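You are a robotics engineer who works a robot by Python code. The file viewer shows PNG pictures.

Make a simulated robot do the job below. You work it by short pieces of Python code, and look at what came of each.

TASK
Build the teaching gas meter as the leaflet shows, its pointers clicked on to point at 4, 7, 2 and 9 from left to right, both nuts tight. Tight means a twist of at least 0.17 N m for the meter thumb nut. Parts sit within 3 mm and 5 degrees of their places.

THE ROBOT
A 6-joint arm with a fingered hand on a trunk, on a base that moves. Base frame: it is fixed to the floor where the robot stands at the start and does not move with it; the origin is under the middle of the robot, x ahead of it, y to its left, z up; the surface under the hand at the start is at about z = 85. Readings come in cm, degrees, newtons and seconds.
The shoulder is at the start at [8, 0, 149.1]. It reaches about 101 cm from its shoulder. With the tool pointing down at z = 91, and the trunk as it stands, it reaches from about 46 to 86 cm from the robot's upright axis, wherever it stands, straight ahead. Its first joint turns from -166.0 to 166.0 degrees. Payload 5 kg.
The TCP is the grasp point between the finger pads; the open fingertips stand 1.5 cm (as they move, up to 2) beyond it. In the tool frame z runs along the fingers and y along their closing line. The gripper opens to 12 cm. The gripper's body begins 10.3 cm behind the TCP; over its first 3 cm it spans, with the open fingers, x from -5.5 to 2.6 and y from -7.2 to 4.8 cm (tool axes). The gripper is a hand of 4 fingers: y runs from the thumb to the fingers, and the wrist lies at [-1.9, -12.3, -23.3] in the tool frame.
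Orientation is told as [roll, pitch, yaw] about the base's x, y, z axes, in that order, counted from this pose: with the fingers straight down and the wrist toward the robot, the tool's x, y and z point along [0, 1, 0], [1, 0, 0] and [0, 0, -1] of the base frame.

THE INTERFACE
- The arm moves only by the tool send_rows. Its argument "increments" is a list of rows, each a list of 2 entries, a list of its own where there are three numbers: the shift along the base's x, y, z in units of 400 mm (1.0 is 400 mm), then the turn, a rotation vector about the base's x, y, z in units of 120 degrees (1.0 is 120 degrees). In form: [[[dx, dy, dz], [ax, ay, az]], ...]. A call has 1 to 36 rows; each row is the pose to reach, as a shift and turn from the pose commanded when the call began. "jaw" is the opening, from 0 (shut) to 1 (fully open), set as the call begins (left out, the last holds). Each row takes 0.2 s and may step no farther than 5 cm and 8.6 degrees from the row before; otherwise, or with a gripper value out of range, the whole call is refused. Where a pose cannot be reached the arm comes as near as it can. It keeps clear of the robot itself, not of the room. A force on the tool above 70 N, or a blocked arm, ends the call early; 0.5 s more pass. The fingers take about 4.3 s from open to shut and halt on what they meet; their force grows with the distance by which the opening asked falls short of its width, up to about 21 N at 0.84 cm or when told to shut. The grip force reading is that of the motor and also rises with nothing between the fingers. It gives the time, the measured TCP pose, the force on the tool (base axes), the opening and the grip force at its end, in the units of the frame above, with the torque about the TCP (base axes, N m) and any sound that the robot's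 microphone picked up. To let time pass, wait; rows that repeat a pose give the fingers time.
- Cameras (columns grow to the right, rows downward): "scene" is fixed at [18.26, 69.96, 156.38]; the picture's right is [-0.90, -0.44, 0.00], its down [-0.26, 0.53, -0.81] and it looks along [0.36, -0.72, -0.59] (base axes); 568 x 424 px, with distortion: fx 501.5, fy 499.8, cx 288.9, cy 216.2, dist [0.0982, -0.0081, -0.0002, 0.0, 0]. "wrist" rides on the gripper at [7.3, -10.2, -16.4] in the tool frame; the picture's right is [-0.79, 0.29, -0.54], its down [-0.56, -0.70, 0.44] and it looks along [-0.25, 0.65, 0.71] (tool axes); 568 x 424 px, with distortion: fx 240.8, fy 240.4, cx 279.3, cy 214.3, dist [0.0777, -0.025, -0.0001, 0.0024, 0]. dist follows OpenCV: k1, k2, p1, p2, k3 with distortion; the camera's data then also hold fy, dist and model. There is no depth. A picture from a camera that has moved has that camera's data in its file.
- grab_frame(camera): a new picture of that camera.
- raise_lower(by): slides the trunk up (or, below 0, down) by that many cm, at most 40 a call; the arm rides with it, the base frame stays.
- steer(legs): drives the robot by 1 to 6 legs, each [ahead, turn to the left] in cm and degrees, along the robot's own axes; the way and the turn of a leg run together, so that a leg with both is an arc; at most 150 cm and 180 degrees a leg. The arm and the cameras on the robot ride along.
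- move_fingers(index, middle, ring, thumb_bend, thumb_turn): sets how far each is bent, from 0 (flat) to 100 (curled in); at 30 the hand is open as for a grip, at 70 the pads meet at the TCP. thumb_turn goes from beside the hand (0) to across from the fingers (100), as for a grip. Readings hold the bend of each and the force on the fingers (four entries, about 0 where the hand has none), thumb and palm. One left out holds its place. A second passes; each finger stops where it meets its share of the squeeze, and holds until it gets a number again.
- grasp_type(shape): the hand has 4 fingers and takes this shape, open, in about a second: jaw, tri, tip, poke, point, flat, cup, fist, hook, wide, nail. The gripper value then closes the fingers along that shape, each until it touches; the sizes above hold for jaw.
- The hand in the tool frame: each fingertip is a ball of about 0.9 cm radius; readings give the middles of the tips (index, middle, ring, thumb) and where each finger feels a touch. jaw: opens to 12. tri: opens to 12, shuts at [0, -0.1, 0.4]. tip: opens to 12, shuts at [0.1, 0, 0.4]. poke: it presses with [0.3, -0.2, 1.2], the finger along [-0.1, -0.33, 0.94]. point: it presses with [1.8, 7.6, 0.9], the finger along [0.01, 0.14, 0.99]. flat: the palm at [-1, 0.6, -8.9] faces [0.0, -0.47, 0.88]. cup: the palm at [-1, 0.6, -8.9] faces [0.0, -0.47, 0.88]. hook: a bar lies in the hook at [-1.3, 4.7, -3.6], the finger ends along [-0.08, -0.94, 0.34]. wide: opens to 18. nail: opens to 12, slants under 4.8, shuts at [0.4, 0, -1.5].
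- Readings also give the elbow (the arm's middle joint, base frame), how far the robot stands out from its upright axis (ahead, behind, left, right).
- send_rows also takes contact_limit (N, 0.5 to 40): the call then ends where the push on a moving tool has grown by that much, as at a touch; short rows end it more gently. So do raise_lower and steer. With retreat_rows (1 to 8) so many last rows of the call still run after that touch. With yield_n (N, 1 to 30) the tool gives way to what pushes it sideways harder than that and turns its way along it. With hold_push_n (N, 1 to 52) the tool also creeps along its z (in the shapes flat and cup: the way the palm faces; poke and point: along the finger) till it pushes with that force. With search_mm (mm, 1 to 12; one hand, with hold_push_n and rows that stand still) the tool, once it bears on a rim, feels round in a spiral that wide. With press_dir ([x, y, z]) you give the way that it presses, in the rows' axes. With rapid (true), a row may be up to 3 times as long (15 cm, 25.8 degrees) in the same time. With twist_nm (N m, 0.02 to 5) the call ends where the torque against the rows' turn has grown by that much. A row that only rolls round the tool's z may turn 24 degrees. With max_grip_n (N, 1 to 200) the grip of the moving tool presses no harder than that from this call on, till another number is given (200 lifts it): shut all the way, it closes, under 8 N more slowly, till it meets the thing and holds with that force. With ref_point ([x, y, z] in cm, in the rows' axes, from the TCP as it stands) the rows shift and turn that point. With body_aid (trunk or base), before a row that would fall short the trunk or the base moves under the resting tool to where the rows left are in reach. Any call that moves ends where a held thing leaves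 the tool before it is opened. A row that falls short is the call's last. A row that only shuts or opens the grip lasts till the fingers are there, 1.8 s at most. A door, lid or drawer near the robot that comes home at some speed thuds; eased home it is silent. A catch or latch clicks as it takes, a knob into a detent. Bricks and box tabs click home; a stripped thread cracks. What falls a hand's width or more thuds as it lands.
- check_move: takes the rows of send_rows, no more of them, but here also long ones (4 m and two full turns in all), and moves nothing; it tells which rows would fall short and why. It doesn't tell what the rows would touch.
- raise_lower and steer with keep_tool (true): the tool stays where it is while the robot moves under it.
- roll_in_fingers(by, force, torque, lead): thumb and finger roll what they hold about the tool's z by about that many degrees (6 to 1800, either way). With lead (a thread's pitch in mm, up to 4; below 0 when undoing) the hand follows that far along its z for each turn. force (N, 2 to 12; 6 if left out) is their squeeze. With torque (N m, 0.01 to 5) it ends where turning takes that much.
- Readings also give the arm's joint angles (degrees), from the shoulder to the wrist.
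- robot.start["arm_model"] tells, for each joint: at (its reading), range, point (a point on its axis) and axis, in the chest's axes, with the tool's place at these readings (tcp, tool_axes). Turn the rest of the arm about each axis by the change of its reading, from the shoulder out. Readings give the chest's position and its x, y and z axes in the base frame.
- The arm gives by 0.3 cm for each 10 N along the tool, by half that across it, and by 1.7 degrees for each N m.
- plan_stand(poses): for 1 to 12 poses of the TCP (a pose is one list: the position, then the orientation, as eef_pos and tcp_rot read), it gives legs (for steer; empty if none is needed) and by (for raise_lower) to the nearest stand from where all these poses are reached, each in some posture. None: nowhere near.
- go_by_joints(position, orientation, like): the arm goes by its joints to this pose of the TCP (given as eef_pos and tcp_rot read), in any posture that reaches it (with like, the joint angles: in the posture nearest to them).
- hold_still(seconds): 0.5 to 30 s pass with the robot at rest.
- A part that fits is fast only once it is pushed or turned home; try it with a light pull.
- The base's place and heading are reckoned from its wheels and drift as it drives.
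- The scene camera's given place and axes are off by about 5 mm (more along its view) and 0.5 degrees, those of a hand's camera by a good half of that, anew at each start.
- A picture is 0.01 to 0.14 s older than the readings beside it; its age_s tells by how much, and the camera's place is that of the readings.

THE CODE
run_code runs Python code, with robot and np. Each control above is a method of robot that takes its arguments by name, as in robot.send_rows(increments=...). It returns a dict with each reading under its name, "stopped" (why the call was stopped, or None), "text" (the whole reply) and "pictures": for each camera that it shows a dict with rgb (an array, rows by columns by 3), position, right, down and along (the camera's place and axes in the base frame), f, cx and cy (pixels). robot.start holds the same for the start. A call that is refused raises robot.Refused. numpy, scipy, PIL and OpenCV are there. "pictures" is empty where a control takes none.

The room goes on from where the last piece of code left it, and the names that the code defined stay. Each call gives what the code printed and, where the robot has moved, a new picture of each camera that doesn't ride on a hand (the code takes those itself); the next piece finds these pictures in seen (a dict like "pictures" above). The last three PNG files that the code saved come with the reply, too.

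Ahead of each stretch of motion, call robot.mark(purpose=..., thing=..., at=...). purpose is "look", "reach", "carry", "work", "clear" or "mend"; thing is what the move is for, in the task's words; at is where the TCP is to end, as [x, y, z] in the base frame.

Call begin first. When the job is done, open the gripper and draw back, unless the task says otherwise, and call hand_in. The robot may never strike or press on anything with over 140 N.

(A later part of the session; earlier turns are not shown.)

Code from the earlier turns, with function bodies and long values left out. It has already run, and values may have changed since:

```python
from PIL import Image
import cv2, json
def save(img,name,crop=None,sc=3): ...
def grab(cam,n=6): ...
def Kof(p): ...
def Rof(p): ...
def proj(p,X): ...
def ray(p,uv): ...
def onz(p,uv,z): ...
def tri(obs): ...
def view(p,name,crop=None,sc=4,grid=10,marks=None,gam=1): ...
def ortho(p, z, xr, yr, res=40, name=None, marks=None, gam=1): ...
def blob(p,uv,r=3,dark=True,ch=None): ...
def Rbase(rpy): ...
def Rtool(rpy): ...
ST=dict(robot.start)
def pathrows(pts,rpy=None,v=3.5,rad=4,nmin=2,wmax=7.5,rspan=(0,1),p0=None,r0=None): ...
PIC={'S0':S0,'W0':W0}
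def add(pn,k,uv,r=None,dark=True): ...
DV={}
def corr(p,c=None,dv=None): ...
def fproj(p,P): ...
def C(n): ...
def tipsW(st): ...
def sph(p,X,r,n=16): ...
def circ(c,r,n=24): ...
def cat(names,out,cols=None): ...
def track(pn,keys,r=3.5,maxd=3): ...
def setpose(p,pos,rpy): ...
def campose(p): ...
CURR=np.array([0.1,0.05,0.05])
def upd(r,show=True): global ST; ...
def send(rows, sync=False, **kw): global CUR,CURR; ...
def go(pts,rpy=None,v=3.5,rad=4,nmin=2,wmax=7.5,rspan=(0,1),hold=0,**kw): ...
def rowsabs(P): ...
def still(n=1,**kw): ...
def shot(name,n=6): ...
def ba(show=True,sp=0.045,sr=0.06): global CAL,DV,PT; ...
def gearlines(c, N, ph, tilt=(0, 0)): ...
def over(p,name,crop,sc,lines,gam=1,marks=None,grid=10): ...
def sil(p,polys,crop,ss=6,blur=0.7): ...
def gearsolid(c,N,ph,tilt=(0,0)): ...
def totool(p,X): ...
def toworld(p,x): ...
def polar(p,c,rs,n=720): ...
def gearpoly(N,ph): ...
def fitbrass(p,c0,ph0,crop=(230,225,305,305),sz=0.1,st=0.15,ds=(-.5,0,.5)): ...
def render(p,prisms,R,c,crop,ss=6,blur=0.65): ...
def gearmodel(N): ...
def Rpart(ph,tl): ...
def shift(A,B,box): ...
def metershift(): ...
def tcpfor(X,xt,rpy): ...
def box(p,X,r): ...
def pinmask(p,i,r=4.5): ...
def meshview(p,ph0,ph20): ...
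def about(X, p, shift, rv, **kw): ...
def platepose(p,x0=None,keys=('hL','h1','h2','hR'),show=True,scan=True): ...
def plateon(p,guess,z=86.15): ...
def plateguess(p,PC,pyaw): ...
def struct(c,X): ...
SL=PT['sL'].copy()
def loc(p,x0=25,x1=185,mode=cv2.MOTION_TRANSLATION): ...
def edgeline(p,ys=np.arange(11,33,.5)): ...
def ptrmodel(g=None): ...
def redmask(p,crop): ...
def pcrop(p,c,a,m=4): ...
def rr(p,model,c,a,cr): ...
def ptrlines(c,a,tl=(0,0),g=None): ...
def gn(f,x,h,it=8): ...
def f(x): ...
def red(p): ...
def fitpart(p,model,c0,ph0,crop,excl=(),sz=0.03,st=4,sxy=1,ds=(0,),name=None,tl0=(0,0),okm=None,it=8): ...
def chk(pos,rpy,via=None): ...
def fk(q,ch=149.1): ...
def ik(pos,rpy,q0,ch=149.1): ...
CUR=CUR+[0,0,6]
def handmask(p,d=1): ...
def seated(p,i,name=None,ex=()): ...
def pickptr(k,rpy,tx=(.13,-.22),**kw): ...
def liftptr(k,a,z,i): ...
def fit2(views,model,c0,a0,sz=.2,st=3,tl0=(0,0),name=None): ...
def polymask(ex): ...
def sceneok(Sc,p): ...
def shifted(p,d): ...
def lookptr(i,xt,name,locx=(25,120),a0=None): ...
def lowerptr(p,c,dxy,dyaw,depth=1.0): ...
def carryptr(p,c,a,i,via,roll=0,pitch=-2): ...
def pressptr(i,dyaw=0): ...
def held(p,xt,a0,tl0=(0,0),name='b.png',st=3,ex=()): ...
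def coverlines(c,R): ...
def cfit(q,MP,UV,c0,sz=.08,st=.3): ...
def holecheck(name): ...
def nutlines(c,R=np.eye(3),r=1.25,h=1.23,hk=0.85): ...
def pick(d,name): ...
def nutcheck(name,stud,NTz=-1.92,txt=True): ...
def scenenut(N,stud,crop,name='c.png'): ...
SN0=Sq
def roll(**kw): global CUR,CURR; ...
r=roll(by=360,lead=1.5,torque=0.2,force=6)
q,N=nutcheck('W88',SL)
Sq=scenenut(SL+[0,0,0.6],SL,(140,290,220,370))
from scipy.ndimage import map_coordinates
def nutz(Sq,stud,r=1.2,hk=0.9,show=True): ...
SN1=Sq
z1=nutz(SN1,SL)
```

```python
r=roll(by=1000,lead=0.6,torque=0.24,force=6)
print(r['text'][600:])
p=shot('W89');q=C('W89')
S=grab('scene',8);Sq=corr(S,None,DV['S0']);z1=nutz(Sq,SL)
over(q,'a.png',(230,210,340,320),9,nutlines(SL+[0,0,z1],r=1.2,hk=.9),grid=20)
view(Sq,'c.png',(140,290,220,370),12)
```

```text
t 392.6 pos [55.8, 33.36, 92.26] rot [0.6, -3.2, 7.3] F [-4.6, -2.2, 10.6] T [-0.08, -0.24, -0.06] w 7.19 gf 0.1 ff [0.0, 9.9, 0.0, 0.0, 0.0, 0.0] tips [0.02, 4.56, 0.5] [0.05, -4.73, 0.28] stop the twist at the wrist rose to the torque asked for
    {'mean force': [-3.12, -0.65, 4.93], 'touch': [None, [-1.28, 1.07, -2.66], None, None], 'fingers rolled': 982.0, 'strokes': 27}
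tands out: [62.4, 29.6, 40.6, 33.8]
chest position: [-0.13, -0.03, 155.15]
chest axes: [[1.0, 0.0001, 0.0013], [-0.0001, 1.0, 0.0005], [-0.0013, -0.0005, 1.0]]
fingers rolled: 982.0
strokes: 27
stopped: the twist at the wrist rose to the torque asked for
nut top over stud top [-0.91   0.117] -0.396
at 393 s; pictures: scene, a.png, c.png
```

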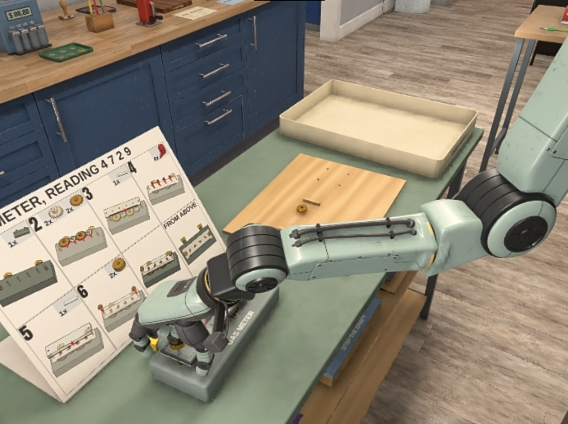

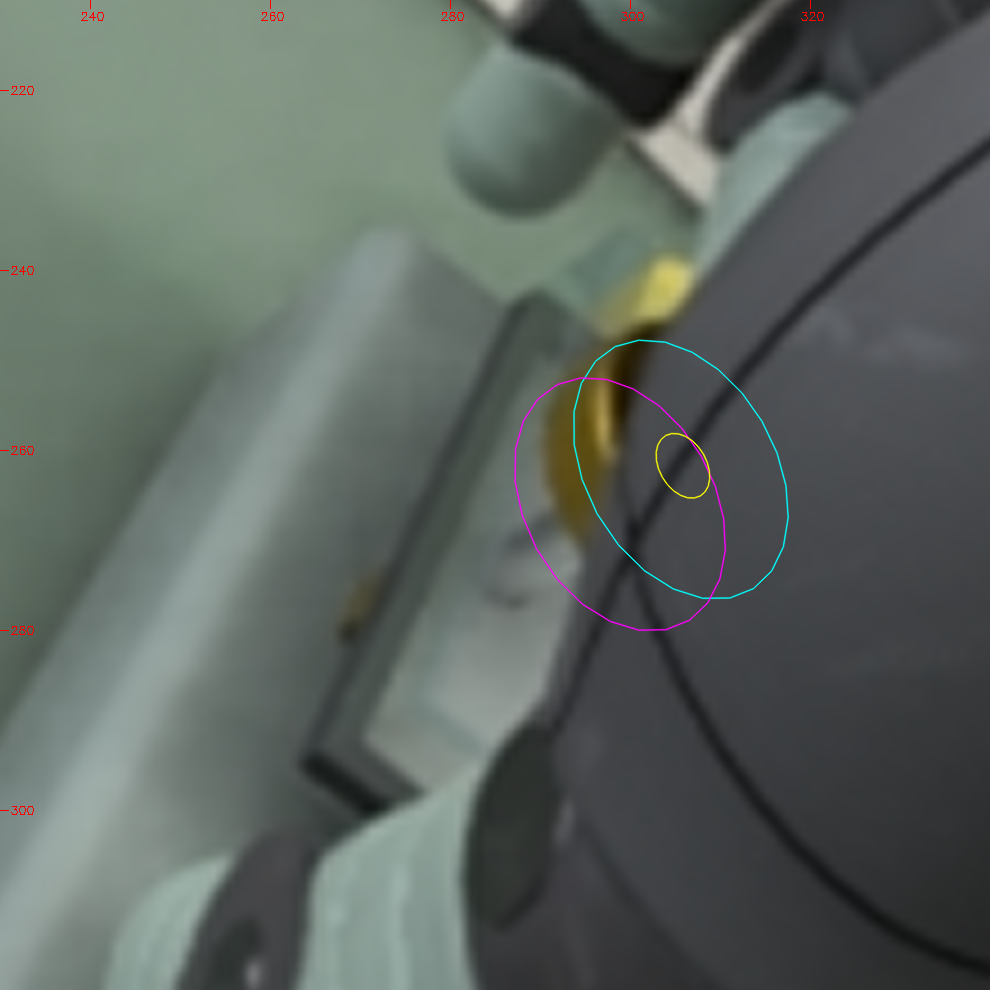

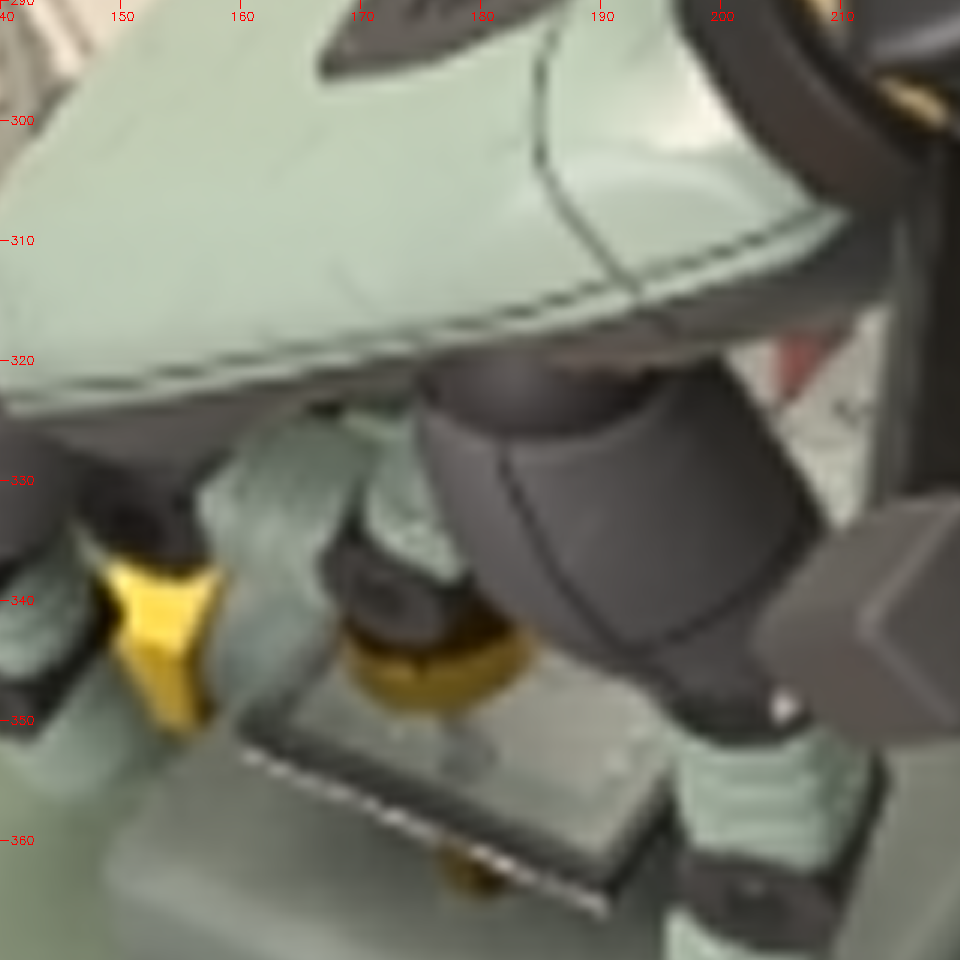

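```python
print(r['text'])
view(q,'a.png',None,2,grid=40)
view(SN1,'t1.png',(130,240,300,420),4);view(Sq,'t2.png',(130,240,300,420),4)
Image.fromarray(np.hstack([np.array(Image.open('t1.png')),np.array(Image.open('t2.png'))])).save('b.png')
dd=np.clip(128+2*(Sq['rgb'].astype(float)-SN1['rgb']),0,255)
view(dd,'c.png',(100,180,360,424),4)
view(q,'a.png',None,2,grid=40)
import os;os.remove('t1.png');os.remove('t2.png')
```

```text
t: 392.6
eef_pos: [55.8, 33.36, 92.26]
tcp_rot: [0.6, -3.2, 7.3]
contact_force: [-4.6, -2.2, 10.6]
mean force: [-3.12, -0.65, 4.93]
ft_torque: [-0.08, -0.24, -0.06]
width: 7.19
grasp_force: 0.1
shape: nail
bend: [45.0, 93.0, 95.0, 45.0, 100.0]
finger forces: [0.0, 9.9, 0.0, 0.0, 0.0, 0.0]
fingertips: [[0.02, 4.56, 0.5], [-1.22, -0.61, -5.72], [-3.29, -0.86, -6.68], [0.05, -4.73, 0.28]]
touch: [-, [-1.28, 1.07, -2.66], -, -]
joint angles: [-40.3, 10.9, 0.0, 83.8, -23.3, -61.4, 38.4]
elbow: [16.59, 7.36, 115.91]
trunk travel left (down, up): [-83.0, 1.0]
robot x, y, heading: [0.05, 0.17, -0.2]
stands out: [62.4, 29.6, 40.6, 33.8]
chest position: [-0.13, -0.03, 155.15]
chest axes: [[1.0, 0.0001, 0.0013], [-0.0001, 1.0, 0.0005], [-0.0013, -0.0005, 1.0]]
fingers rolled: 982.0
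strokes: 27
stopped: the twist at the wrist rose to the torque asked for
at 393 s; pictures: b.png, c.png, a.png
```

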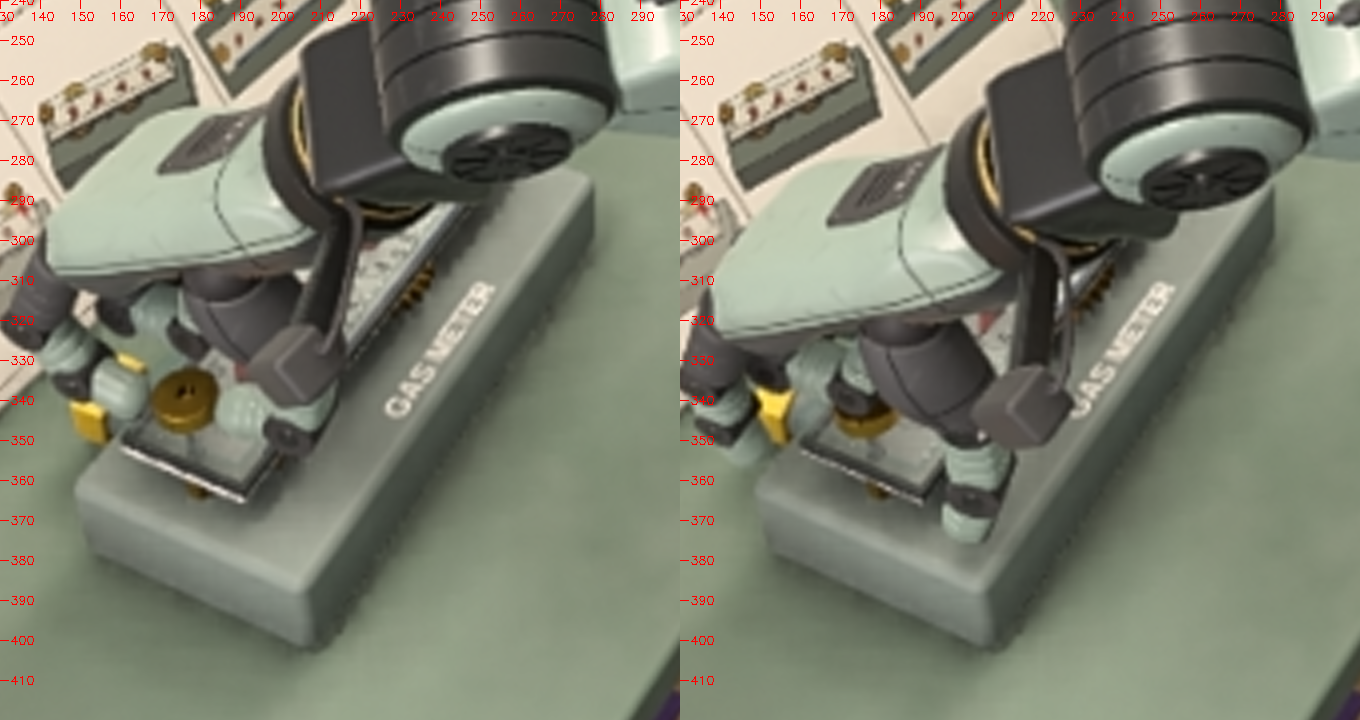

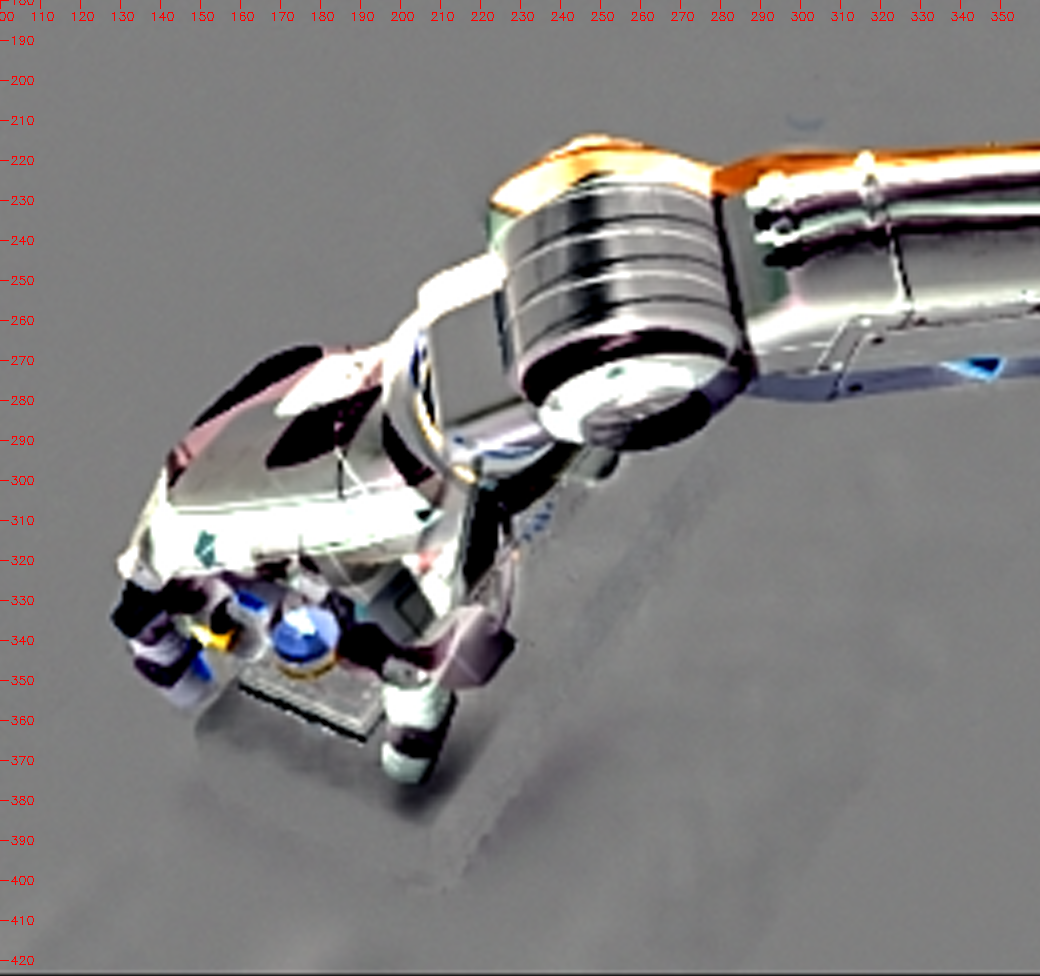

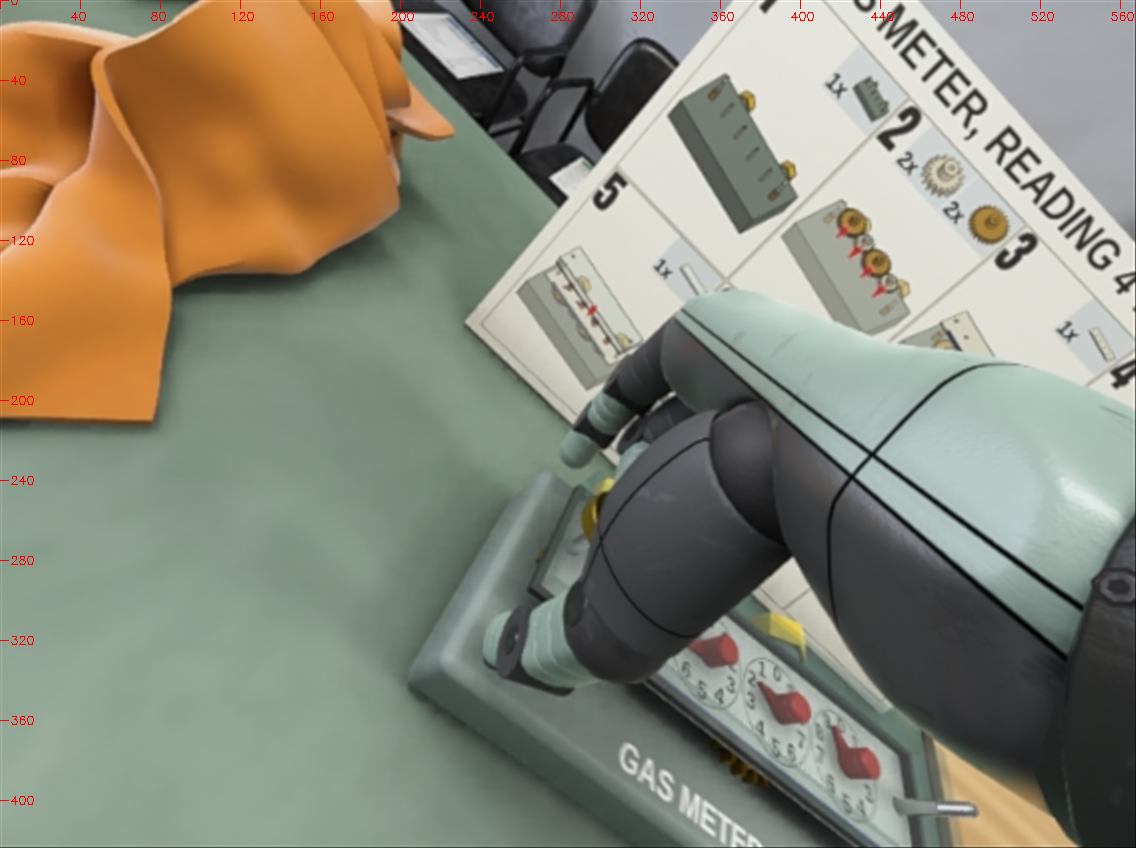

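```python
rpy=[0,-2,7]
NT=np.array([0.38,-0.17,-1.92])
T=tcpfor(SL+[0,0,0.1],NT,rpy);print(T)
robot.mark(purpose='mend',thing='first thumb nut',at=T.round(2).tolist())
CUR=np.array(ST['eef_pos'])-np.array(ST['contact_force'])*[.015,.015,.03]
r=go([CUR+[0,0,2],T+[0,0,2.7]],rpy,v=1.5,rad=1,rspan=(.3,1))
p=shot('W90');q=C('W90');print(loc(q))
S=grab('scene',8);Sq=corr(S,None,DV['S0']);z1=nutz(Sq,SL)
over(q,'a.png',(220,210,330,320),9,nutlines(SL+[0,0,z1],r=1.2,hk=.9),grid=20)
view(Sq,'c.png',(140,290,220,370),12)
```

```text
[56.27502628 31.65413218 93.05574081]
t 394.1 pos [56.38, 31.73, 96.08] rot [0.0, -1.8, 6.7] F [-0.8, 0.0, 0.4] T [0.02, -0.02, -0.01] w 7.19 gf 0.1 ff [0.0, 0.0, 0.0, 0.1, 0.0, 0.0] tips [0.02, 4.56, 0.5] [0.05, -4.73, 0.28] stop None
(array([0.056, 0.039]), 0.982)
nut top over stud top [0.124 0.142] 0.133
at 394 s; pictures: scene, a.png, c.png
```

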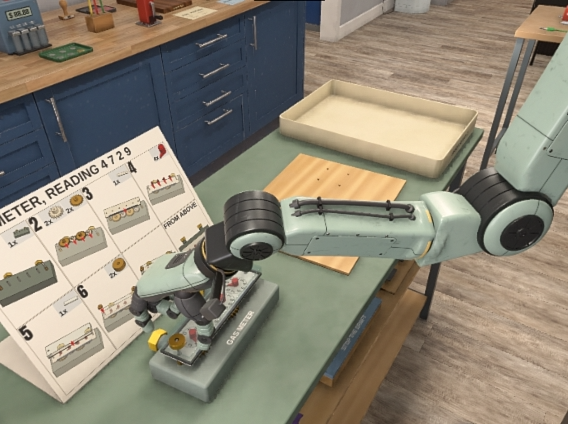

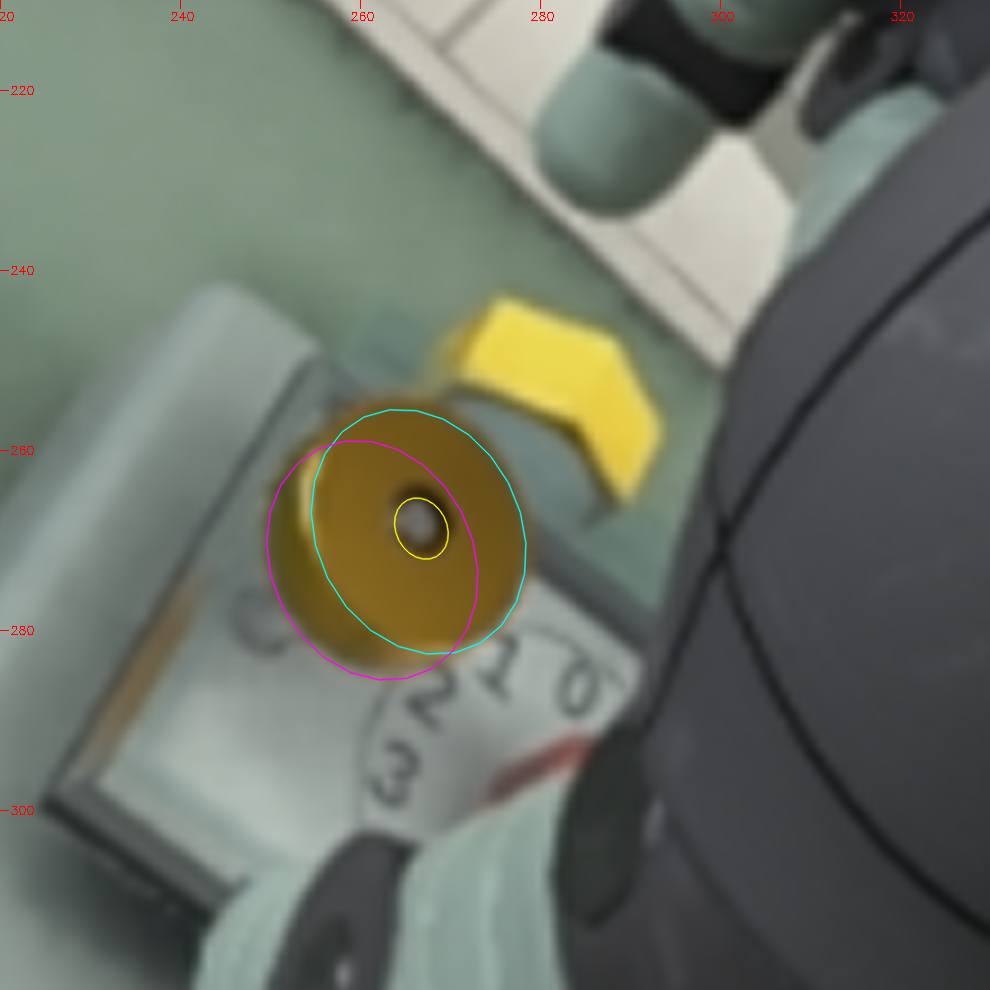

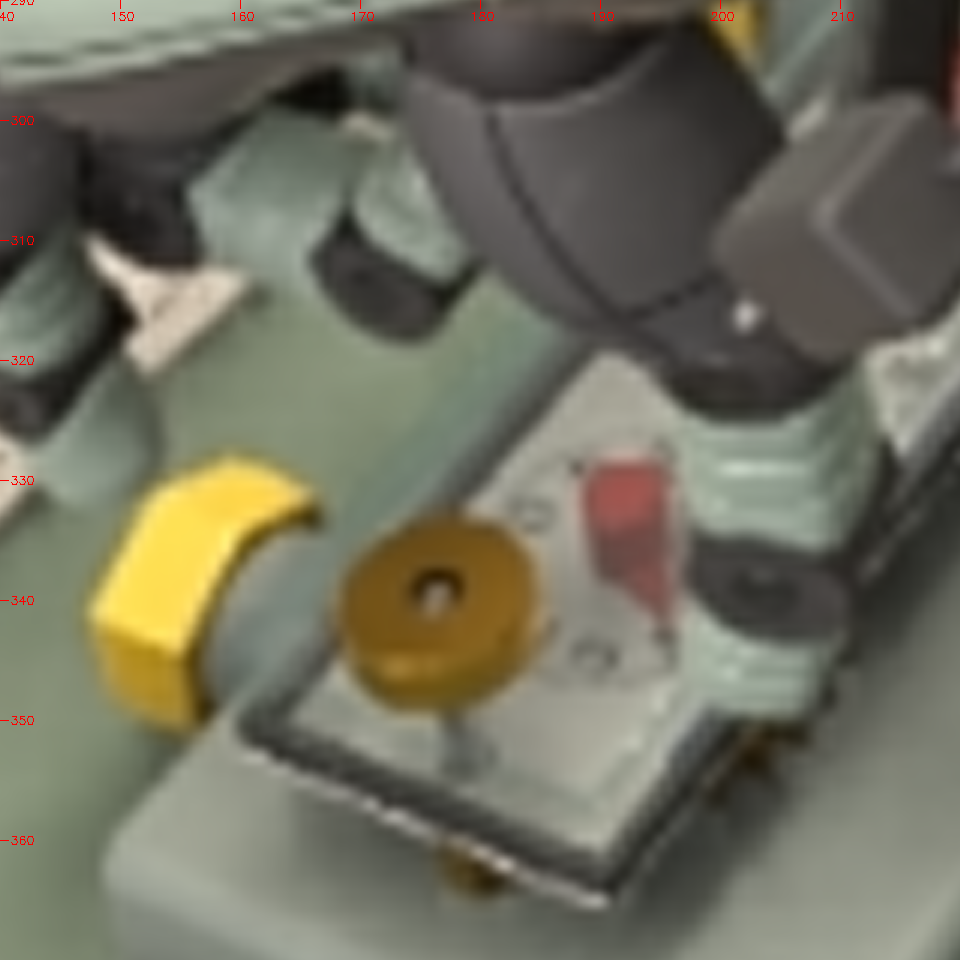

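```python
T=tcpfor(SL+[0.03,0.02,0.15],NT,rpy);d=T-p['tcp'];print(d)
fs=[0.02,0.06,0.12,0.22,0.36,0.52,0.68,0.82,0.93,1]
r=send([[[d[0]*min(1,2*f)/40,d[1]*min(1,2*f)/40,d[2]*f/40],[0,0,0]] for f in fs],jaw=0.27,contact_limit=2.5)
p=shot('W91');q=C('W91');print(loc(q),p['tcp'])
over(q,'a.png',(230,210,340,320),9,nutlines(SL+[0,0,z1],r=1.2,hk=.9),grid=20,marks=fproj(q,np.array([toworld(q,NT)])))
```

```text
[-0.09525001 -0.07642145 -2.96406845]
t 398.0 pos [56.34, 31.59, 93.23] rot [0.0, -1.8, 6.7] F [0.4, 0.2, 2.2] T [-0.01, 0.06, -0.01] w 3.31 gf 0.1 ff [0.0, 0.0, 0.0, 0.0, 1.6, 0.0] tips [0.35, 2.65, -1.61] [0.28, -2.64, -1.7] stop stopped in row 10: the force on the tool changed by as much as was asked; the commanded pose now lies on the row's line, as far along as the tool got
    {'touch': [None, None, None, [0.35, -2.59, -0.66]], 'stopped in row 10': "the force on the tool changed by as much as was asked; the commanded pose now lies on the row's line, as far along as the tool got"}
(array([ 0.017, -0.067]), 0.984) [56.30378947 31.51348972 93.20407601]
at 398 s; pictures: scene, a.png
```

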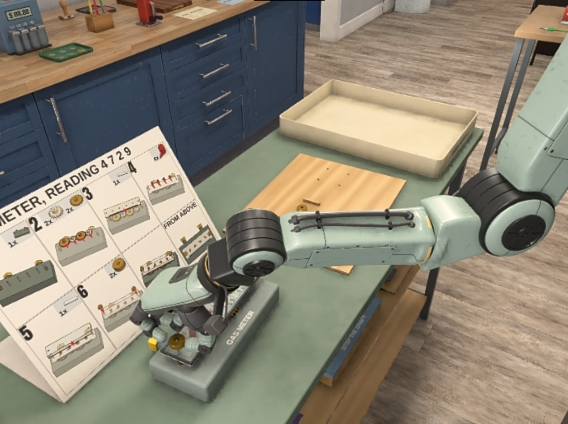

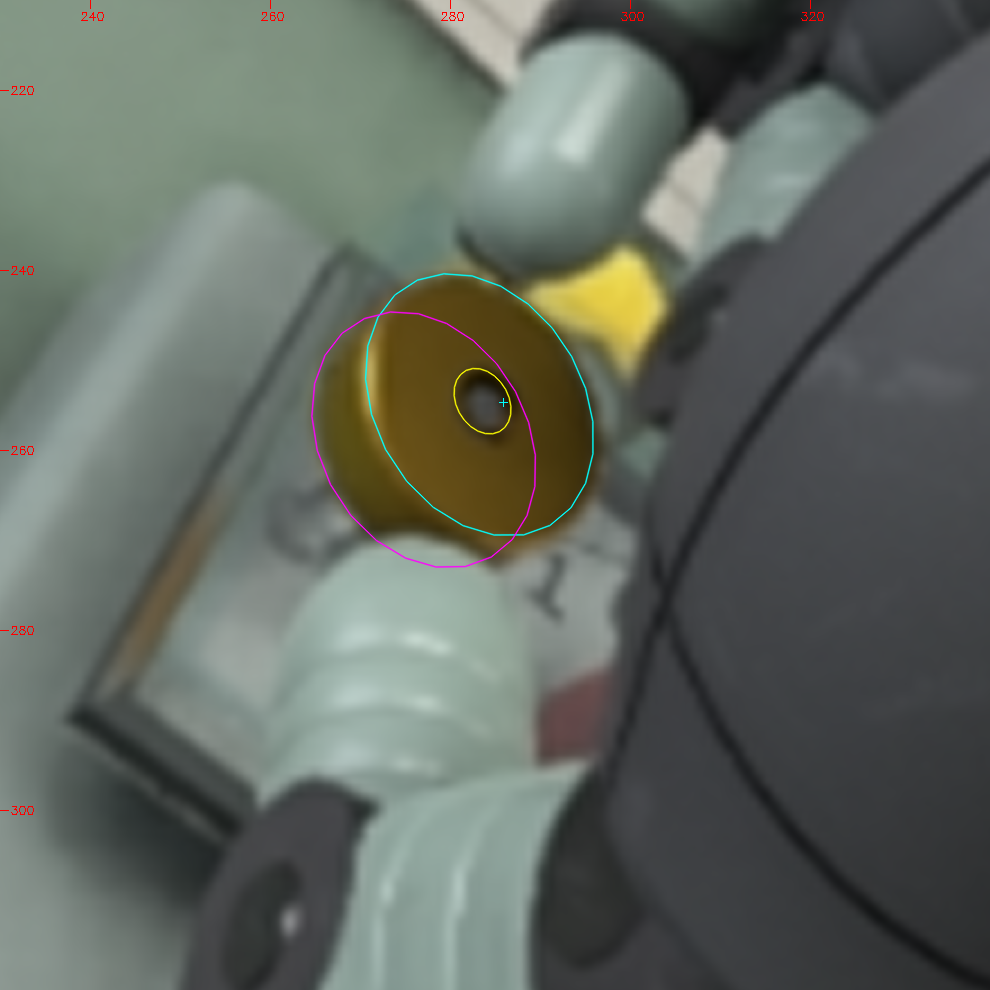

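```python
Nn=np.array(onz(q,[283.8,254.7],95.0)).ravel();nt=totool(q,Nn);print(nt)
dd=Rtool(ST['tcp_rot'])@np.array([nt[0]-0.38,nt[1]+0.17,0]);print(dd)
r=send([[[dd[0]/40,dd[1]/40,0.08/40],[0,0,0]]]*3,jaw=0,max_grip_n=18)
p=shot('W92');q=C('W92');print(loc(q),p['tcp'])
over(q,'a.png',(230,210,340,320),9,nutlines(SL+[0,0,z1],r=1.2,hk=.9),grid=20,marks=fproj(q,np.array([toworld(q,NT)])))
```

```text
[ 0.49653456 -0.20107163 -1.80293845]
[-0.04444038  0.11211535 -0.00097598]
t 399.0 pos [56.22, 31.65, 93.25] rot [0.0, -1.8, 6.7] F [0.9, 0.8, 1.1] T [0.01, 0.04, 0.01] w 2.25 gf 16.6 ff [0.7, 0.0, 0.0, 0.0, 0.7, 0.0] tips [0.38, 1.78, -1.53] [0.42, -2.43, -1.59] stop None
    {'mean force': [-0.27, -0.18, 0.88], 'touch': [[0.39, 1.0, -1.41], None, None, [0.31, -1.95, -0.99]]}
(array([-0.012, -0.064]), 0.984) [56.25129729 31.62174144 93.26239499]
at 399 s; pictures: scene, a.png
```

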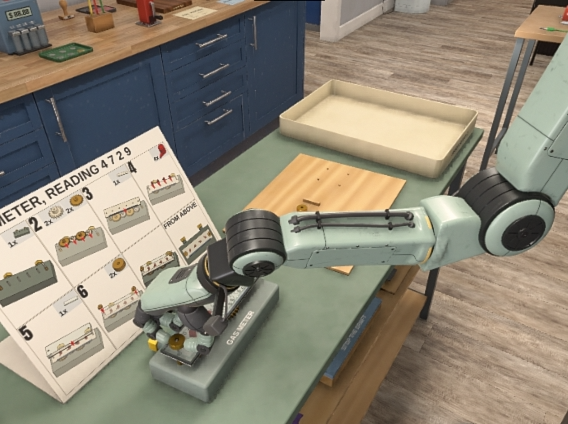

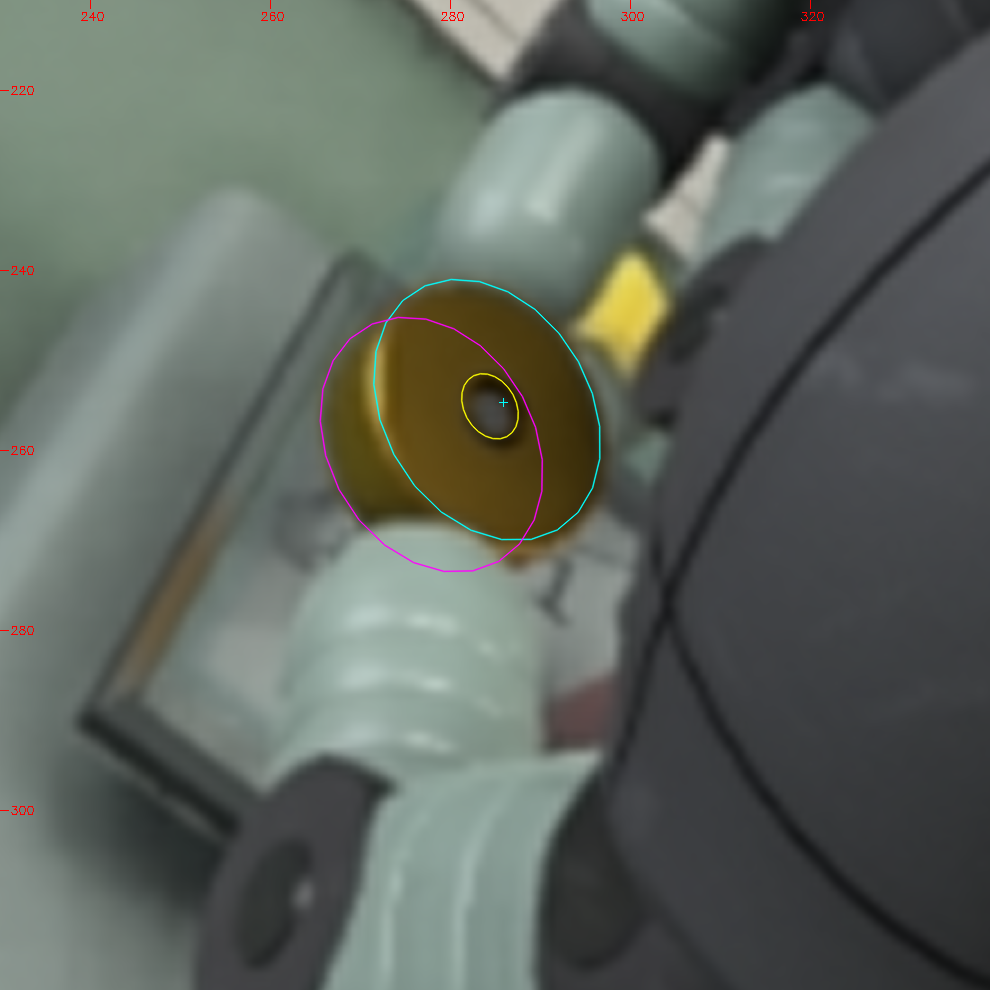

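```python
r=still(3)
p=shot('W93');q=C('W93');print(loc(q),p['tcp'])
over(q,'a.png',(230,210,340,320),9,nutlines(SL+[0,0,z1],r=1.2,hk=.9),grid=20,marks=fproj(q,np.array([toworld(q,NT)])))
```

```text
t 399.9 pos [56.26, 31.79, 93.11] rot [-0.1, -1.8, 6.7] F [0.2, 0.2, 0.7] T [-0.02, 0.0, -0.02] w 1.85 gf 17.9 ff [15.0, 0.0, 0.1, 0.0, 15.8, 0.0] tips [0.41, 1.8, -1.52] [0.3, -2.02, -1.68] stop None
    {'mean force': [-0.37, -0.07, 0.05], 'touch': [[0.43, 1.07, -1.46], None, None, [0.31, -1.35, -1.77]]}
(array([0.042, 0.136]), 0.983) [56.25336037 31.74590787 93.12169997]
at 400 s; pictures: scene, a.png
```

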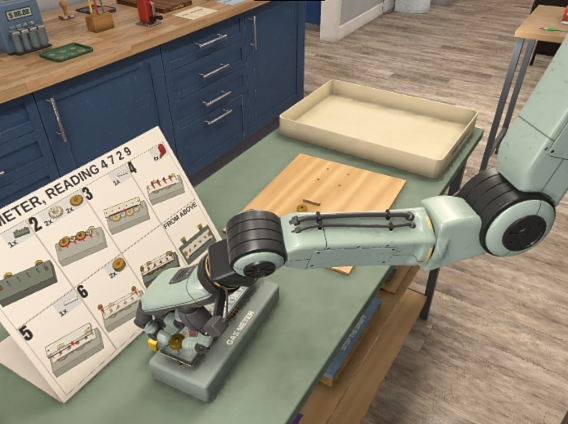

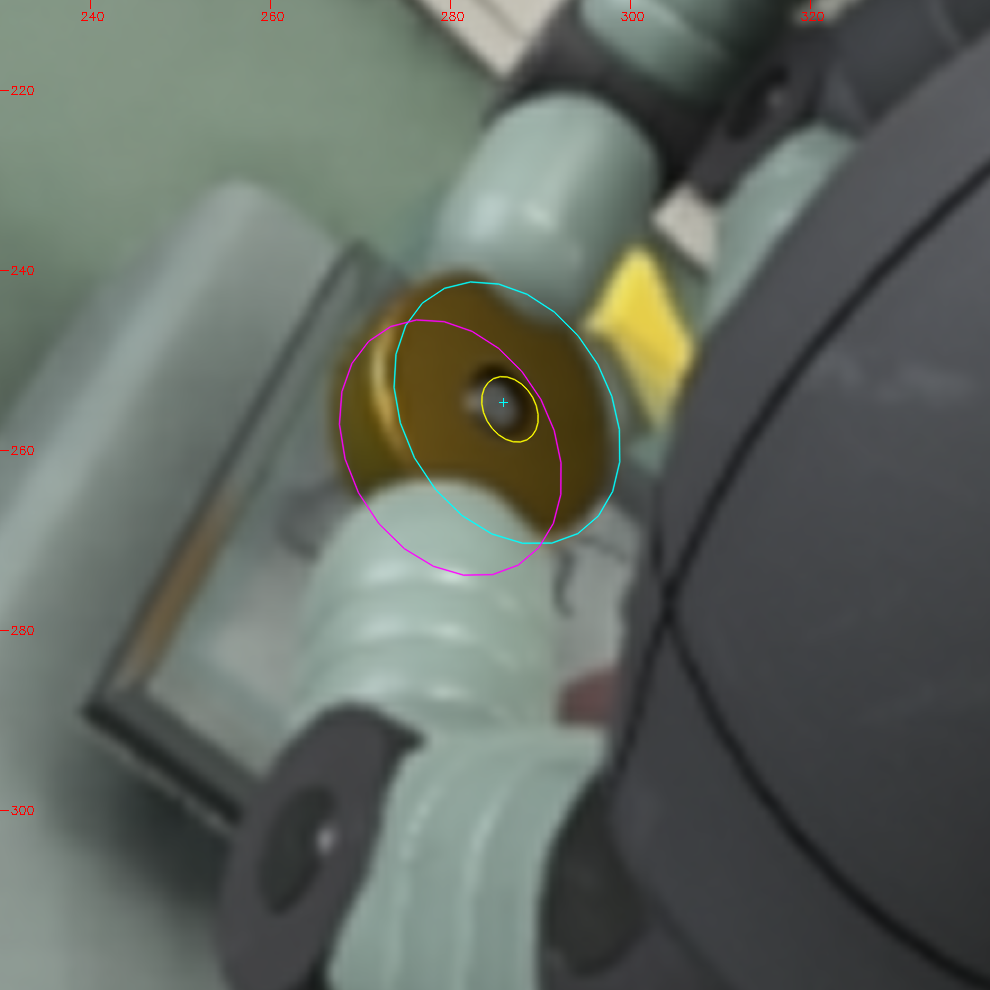

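```python
def twist(deg,step=2.5,lim=0.22,name='tw',stud=None,**kw):
    off=Rtool(ST['tcp_rot'])@np.array([NT[0],NT[1],-1.55])
    n=int(round(deg/step))
    r=send([[[0,0,0],[0,0,-step*(i+1)/120]] for i in range(n)],ref_point=off.tolist(),twist_nm=lim,**kw)
    F=np.array(r['contact_force']);print('torque about stud',round(r['ft_torque'][2]-np.cross(off/100,F)[2],3))
    p=shot(name);q=C(name)
    view(q,'a.png',(230,210,340,320),9,grid=20,marks=fproj(q,np.array([toworld(q,NT)])))
    return r
robot.mark(purpose='work',thing='first thumb nut',at=[56.1,31.65,93.2])
r=twist(20,name='W94')
```

```text
t 402.9 pos [56.22, 31.7, 93.24] rot [-0.2, -2.1, -12.5] F [-1.4, 0.9, -0.8] T [-0.02, 0.0, 0.17] w 1.76 gf 17.9 ff [16.7, 0.0, 0.0, 0.0, 18.3, 0.1] tips [0.41, 1.8, -1.52] [0.19, -2.01, -1.71] stop None
    {'touch': [[0.42, 1.16, -1.51], None, None, [0.33, -1.32, -1.56]]}
torque about stud 0.167
at 403 s; pictures: scene, a.png
```

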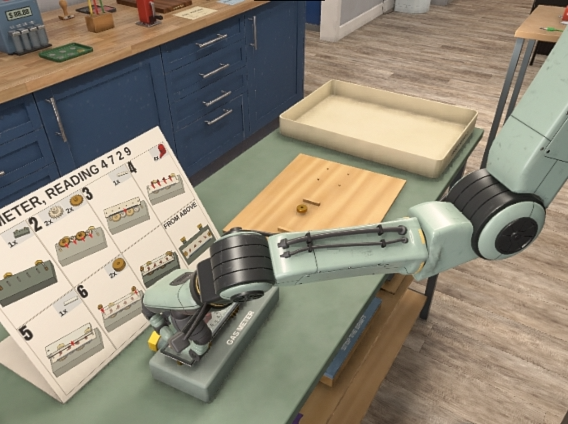

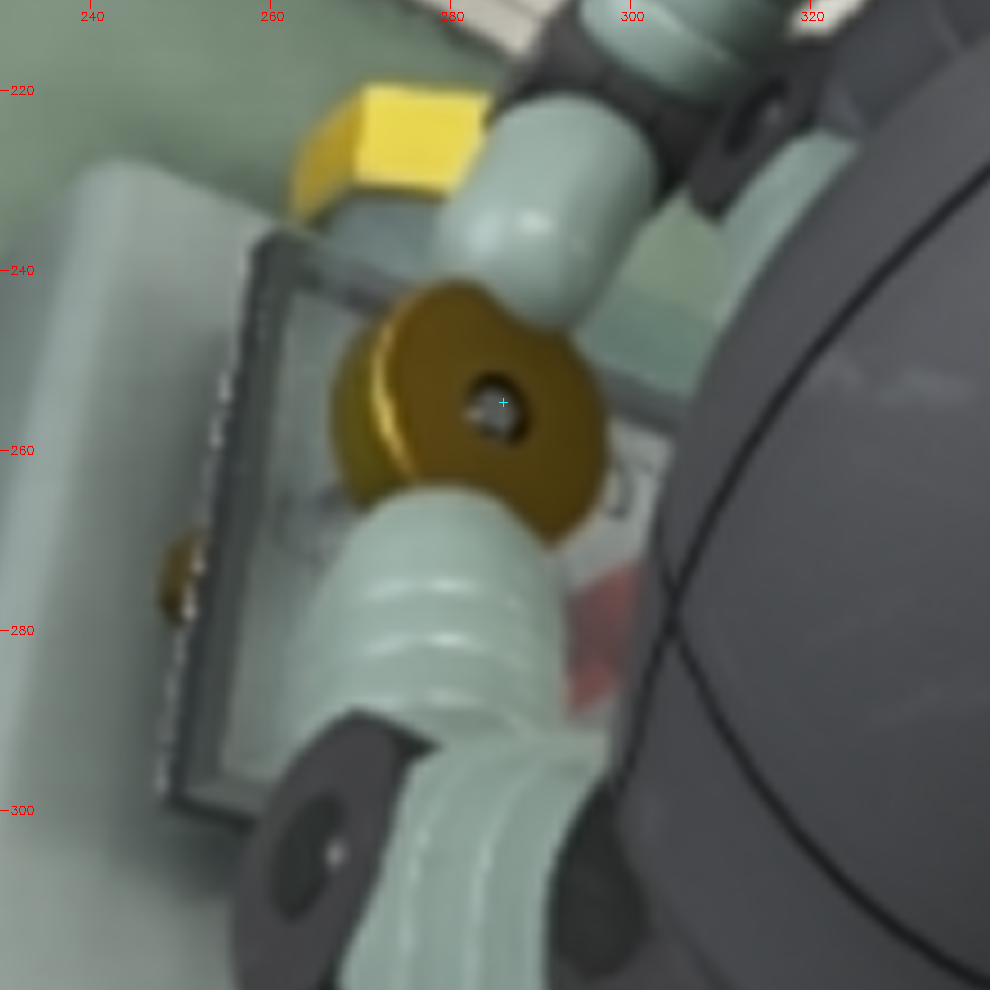

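```python
r=twist(17.5,lim=0.09,name='W95',max_grip_n=200)
```

```text
t 405.2 pos [55.94, 31.63, 93.26] rot [-0.2, -2.1, -30.3] F [-0.9, 0.3, 0.4] T [-0.03, -0.02, 0.22] w 1.74 gf 21.0 ff [20.6, 0.0, 0.0, 0.0, 20.4, 0.1] tips [0.58, 1.7, -1.46] [0.19, -2.01, -1.71] stop None
    {'touch': [[0.35, 1.11, -1.49], None, None, [0.27, -1.26, -1.58]]}
torque about stud 0.217
at 405 s; pictures: scene, a.png
```

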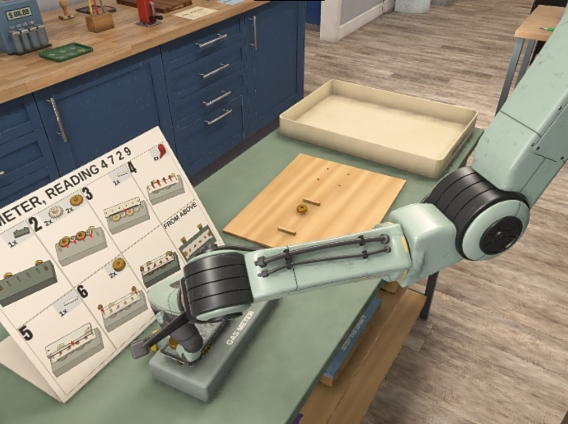

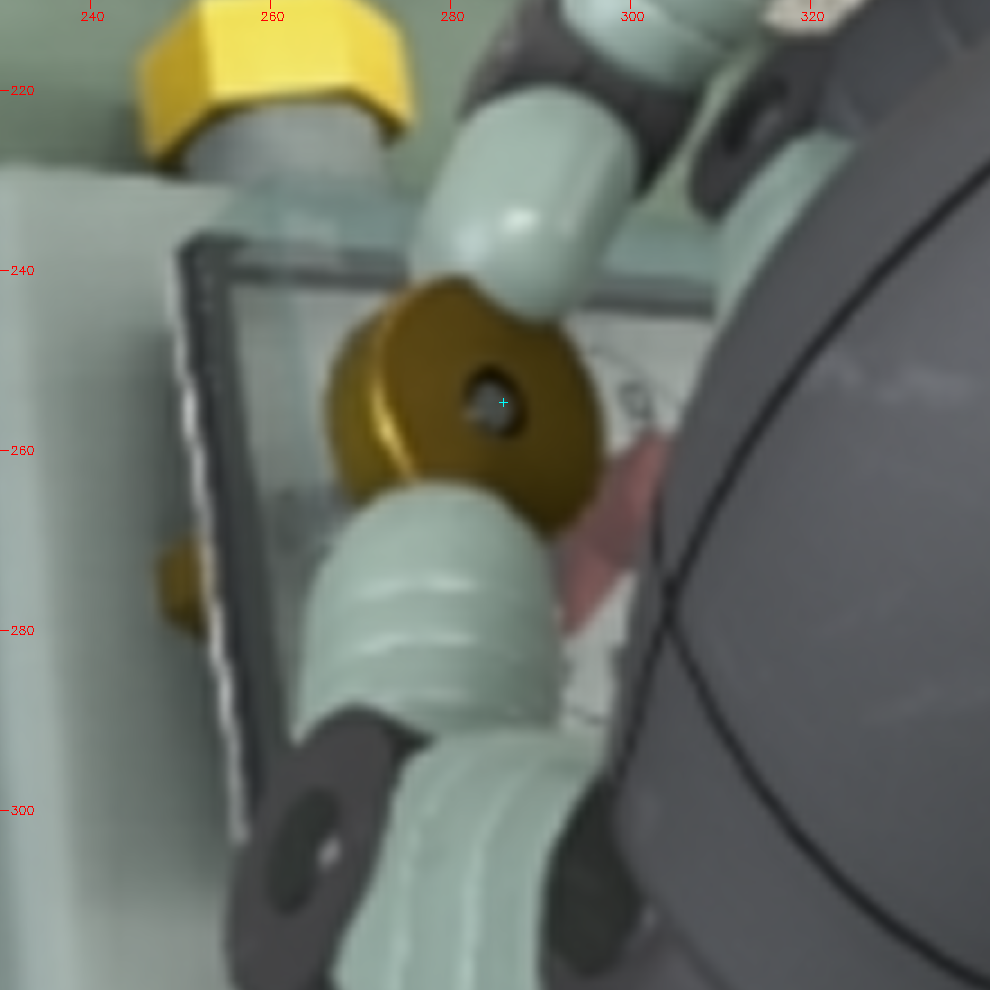

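```python
g=robot.grab_frame(camera='wrist');print({k:g[k] for k in g if k in('ft_torque','t')})
for i in range(2): upd(robot.hold_still(seconds=0.5))
```

```text
{}
t 405.7 pos [56.12, 31.8, 93.23] rot [-0.1, -2.1, -30.4] F [2.9, 3.4, -1.4] T [-0.05, 0.05, 0.05] w 1.73 gf 21.1 ff [17.0, 0.0, 0.0, 0.0, 15.0, 0.0] tips [0.62, 1.57, -1.53] [0.5, -1.99, -1.74] stop None
    {'mean force': [0.02, 0.23, -0.42], 'touch': [[0.44, 1.11, -1.52], None, None, [0.38, -1.33, -1.58]]}
t 406.2 pos [56.16, 31.83, 93.22] rot [-0.3, -2.1, -30.6] F [0.3, 3.2, 0.2] T [-0.02, 0.02, 0.1] w 1.71 gf 21.2 ff [16.8, 0.0, 0.1, 0.0, 16.3, 0.0] tips [0.62, 1.57, -1.53] [0.74, -1.95, -1.76] stop None
    {'mean force': [1.98, 2.45, -0.31], 'touch': [[0.42, 1.13, -1.49], None, None, [0.42, -1.31, -1.68]]}
at 406 s; pictures: scene
```

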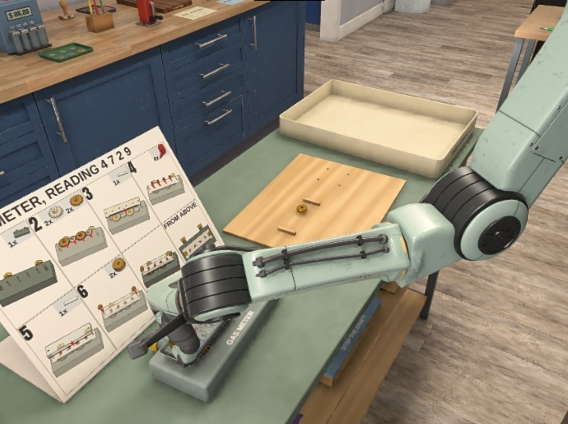

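```python
T=tcpfor(SL+[0.0,0.02,0.22],NT,[0,-2,-30.4]);print(T,CUR)
print(robot.check_move(increments=[[[0,0,0],[0,0,-25/120]]])['text'][:300])
F=np.array([1.98,2.45,0]);cur=np.array(ST['eef_pos'])-F*0.015;cur=(cur+np.array([56.12,31.8,93.23])+np.array([55.94,31.63,93.26]))/3;print(cur)
r=still(2,jaw=0.23)
p=shot('W96');q=C('W96')
view(q,'a.png',(230,210,340,320),9,grid=20,marks=fproj(q,np.array([toworld(q,NT)])))
```

```text
[56.00561795 31.5747921  93.17574081] [56.16248823 31.69460918 93.22143448]
every row is in reach
fingertips at the last pose, as now bent (base frame): [[57.4, 30.7, 94.8], [54.8, 31.4, 100.3], [52.8, 30.4, 101.0], [55.4, 33.7, 94.9]]
[56.06343333 31.74108333 93.23666667]
t 407.9 pos [56.09, 31.55, 93.28] rot [-0.2, -2.1, -30.7] F [0.1, -0.1, 0.8] T [0.01, -0.01, -0.02] w 2.76 gf 0.0 ff [0.0, 0.0, 0.1, 0.0, 0.0, 0.1] tips [0.4, 2.32, -1.51] [0.28, -2.41, -1.59] stop None
    {'mean force': [0.28, 0.72, -1.12]}
at 408 s; pictures: scene, a.png
```

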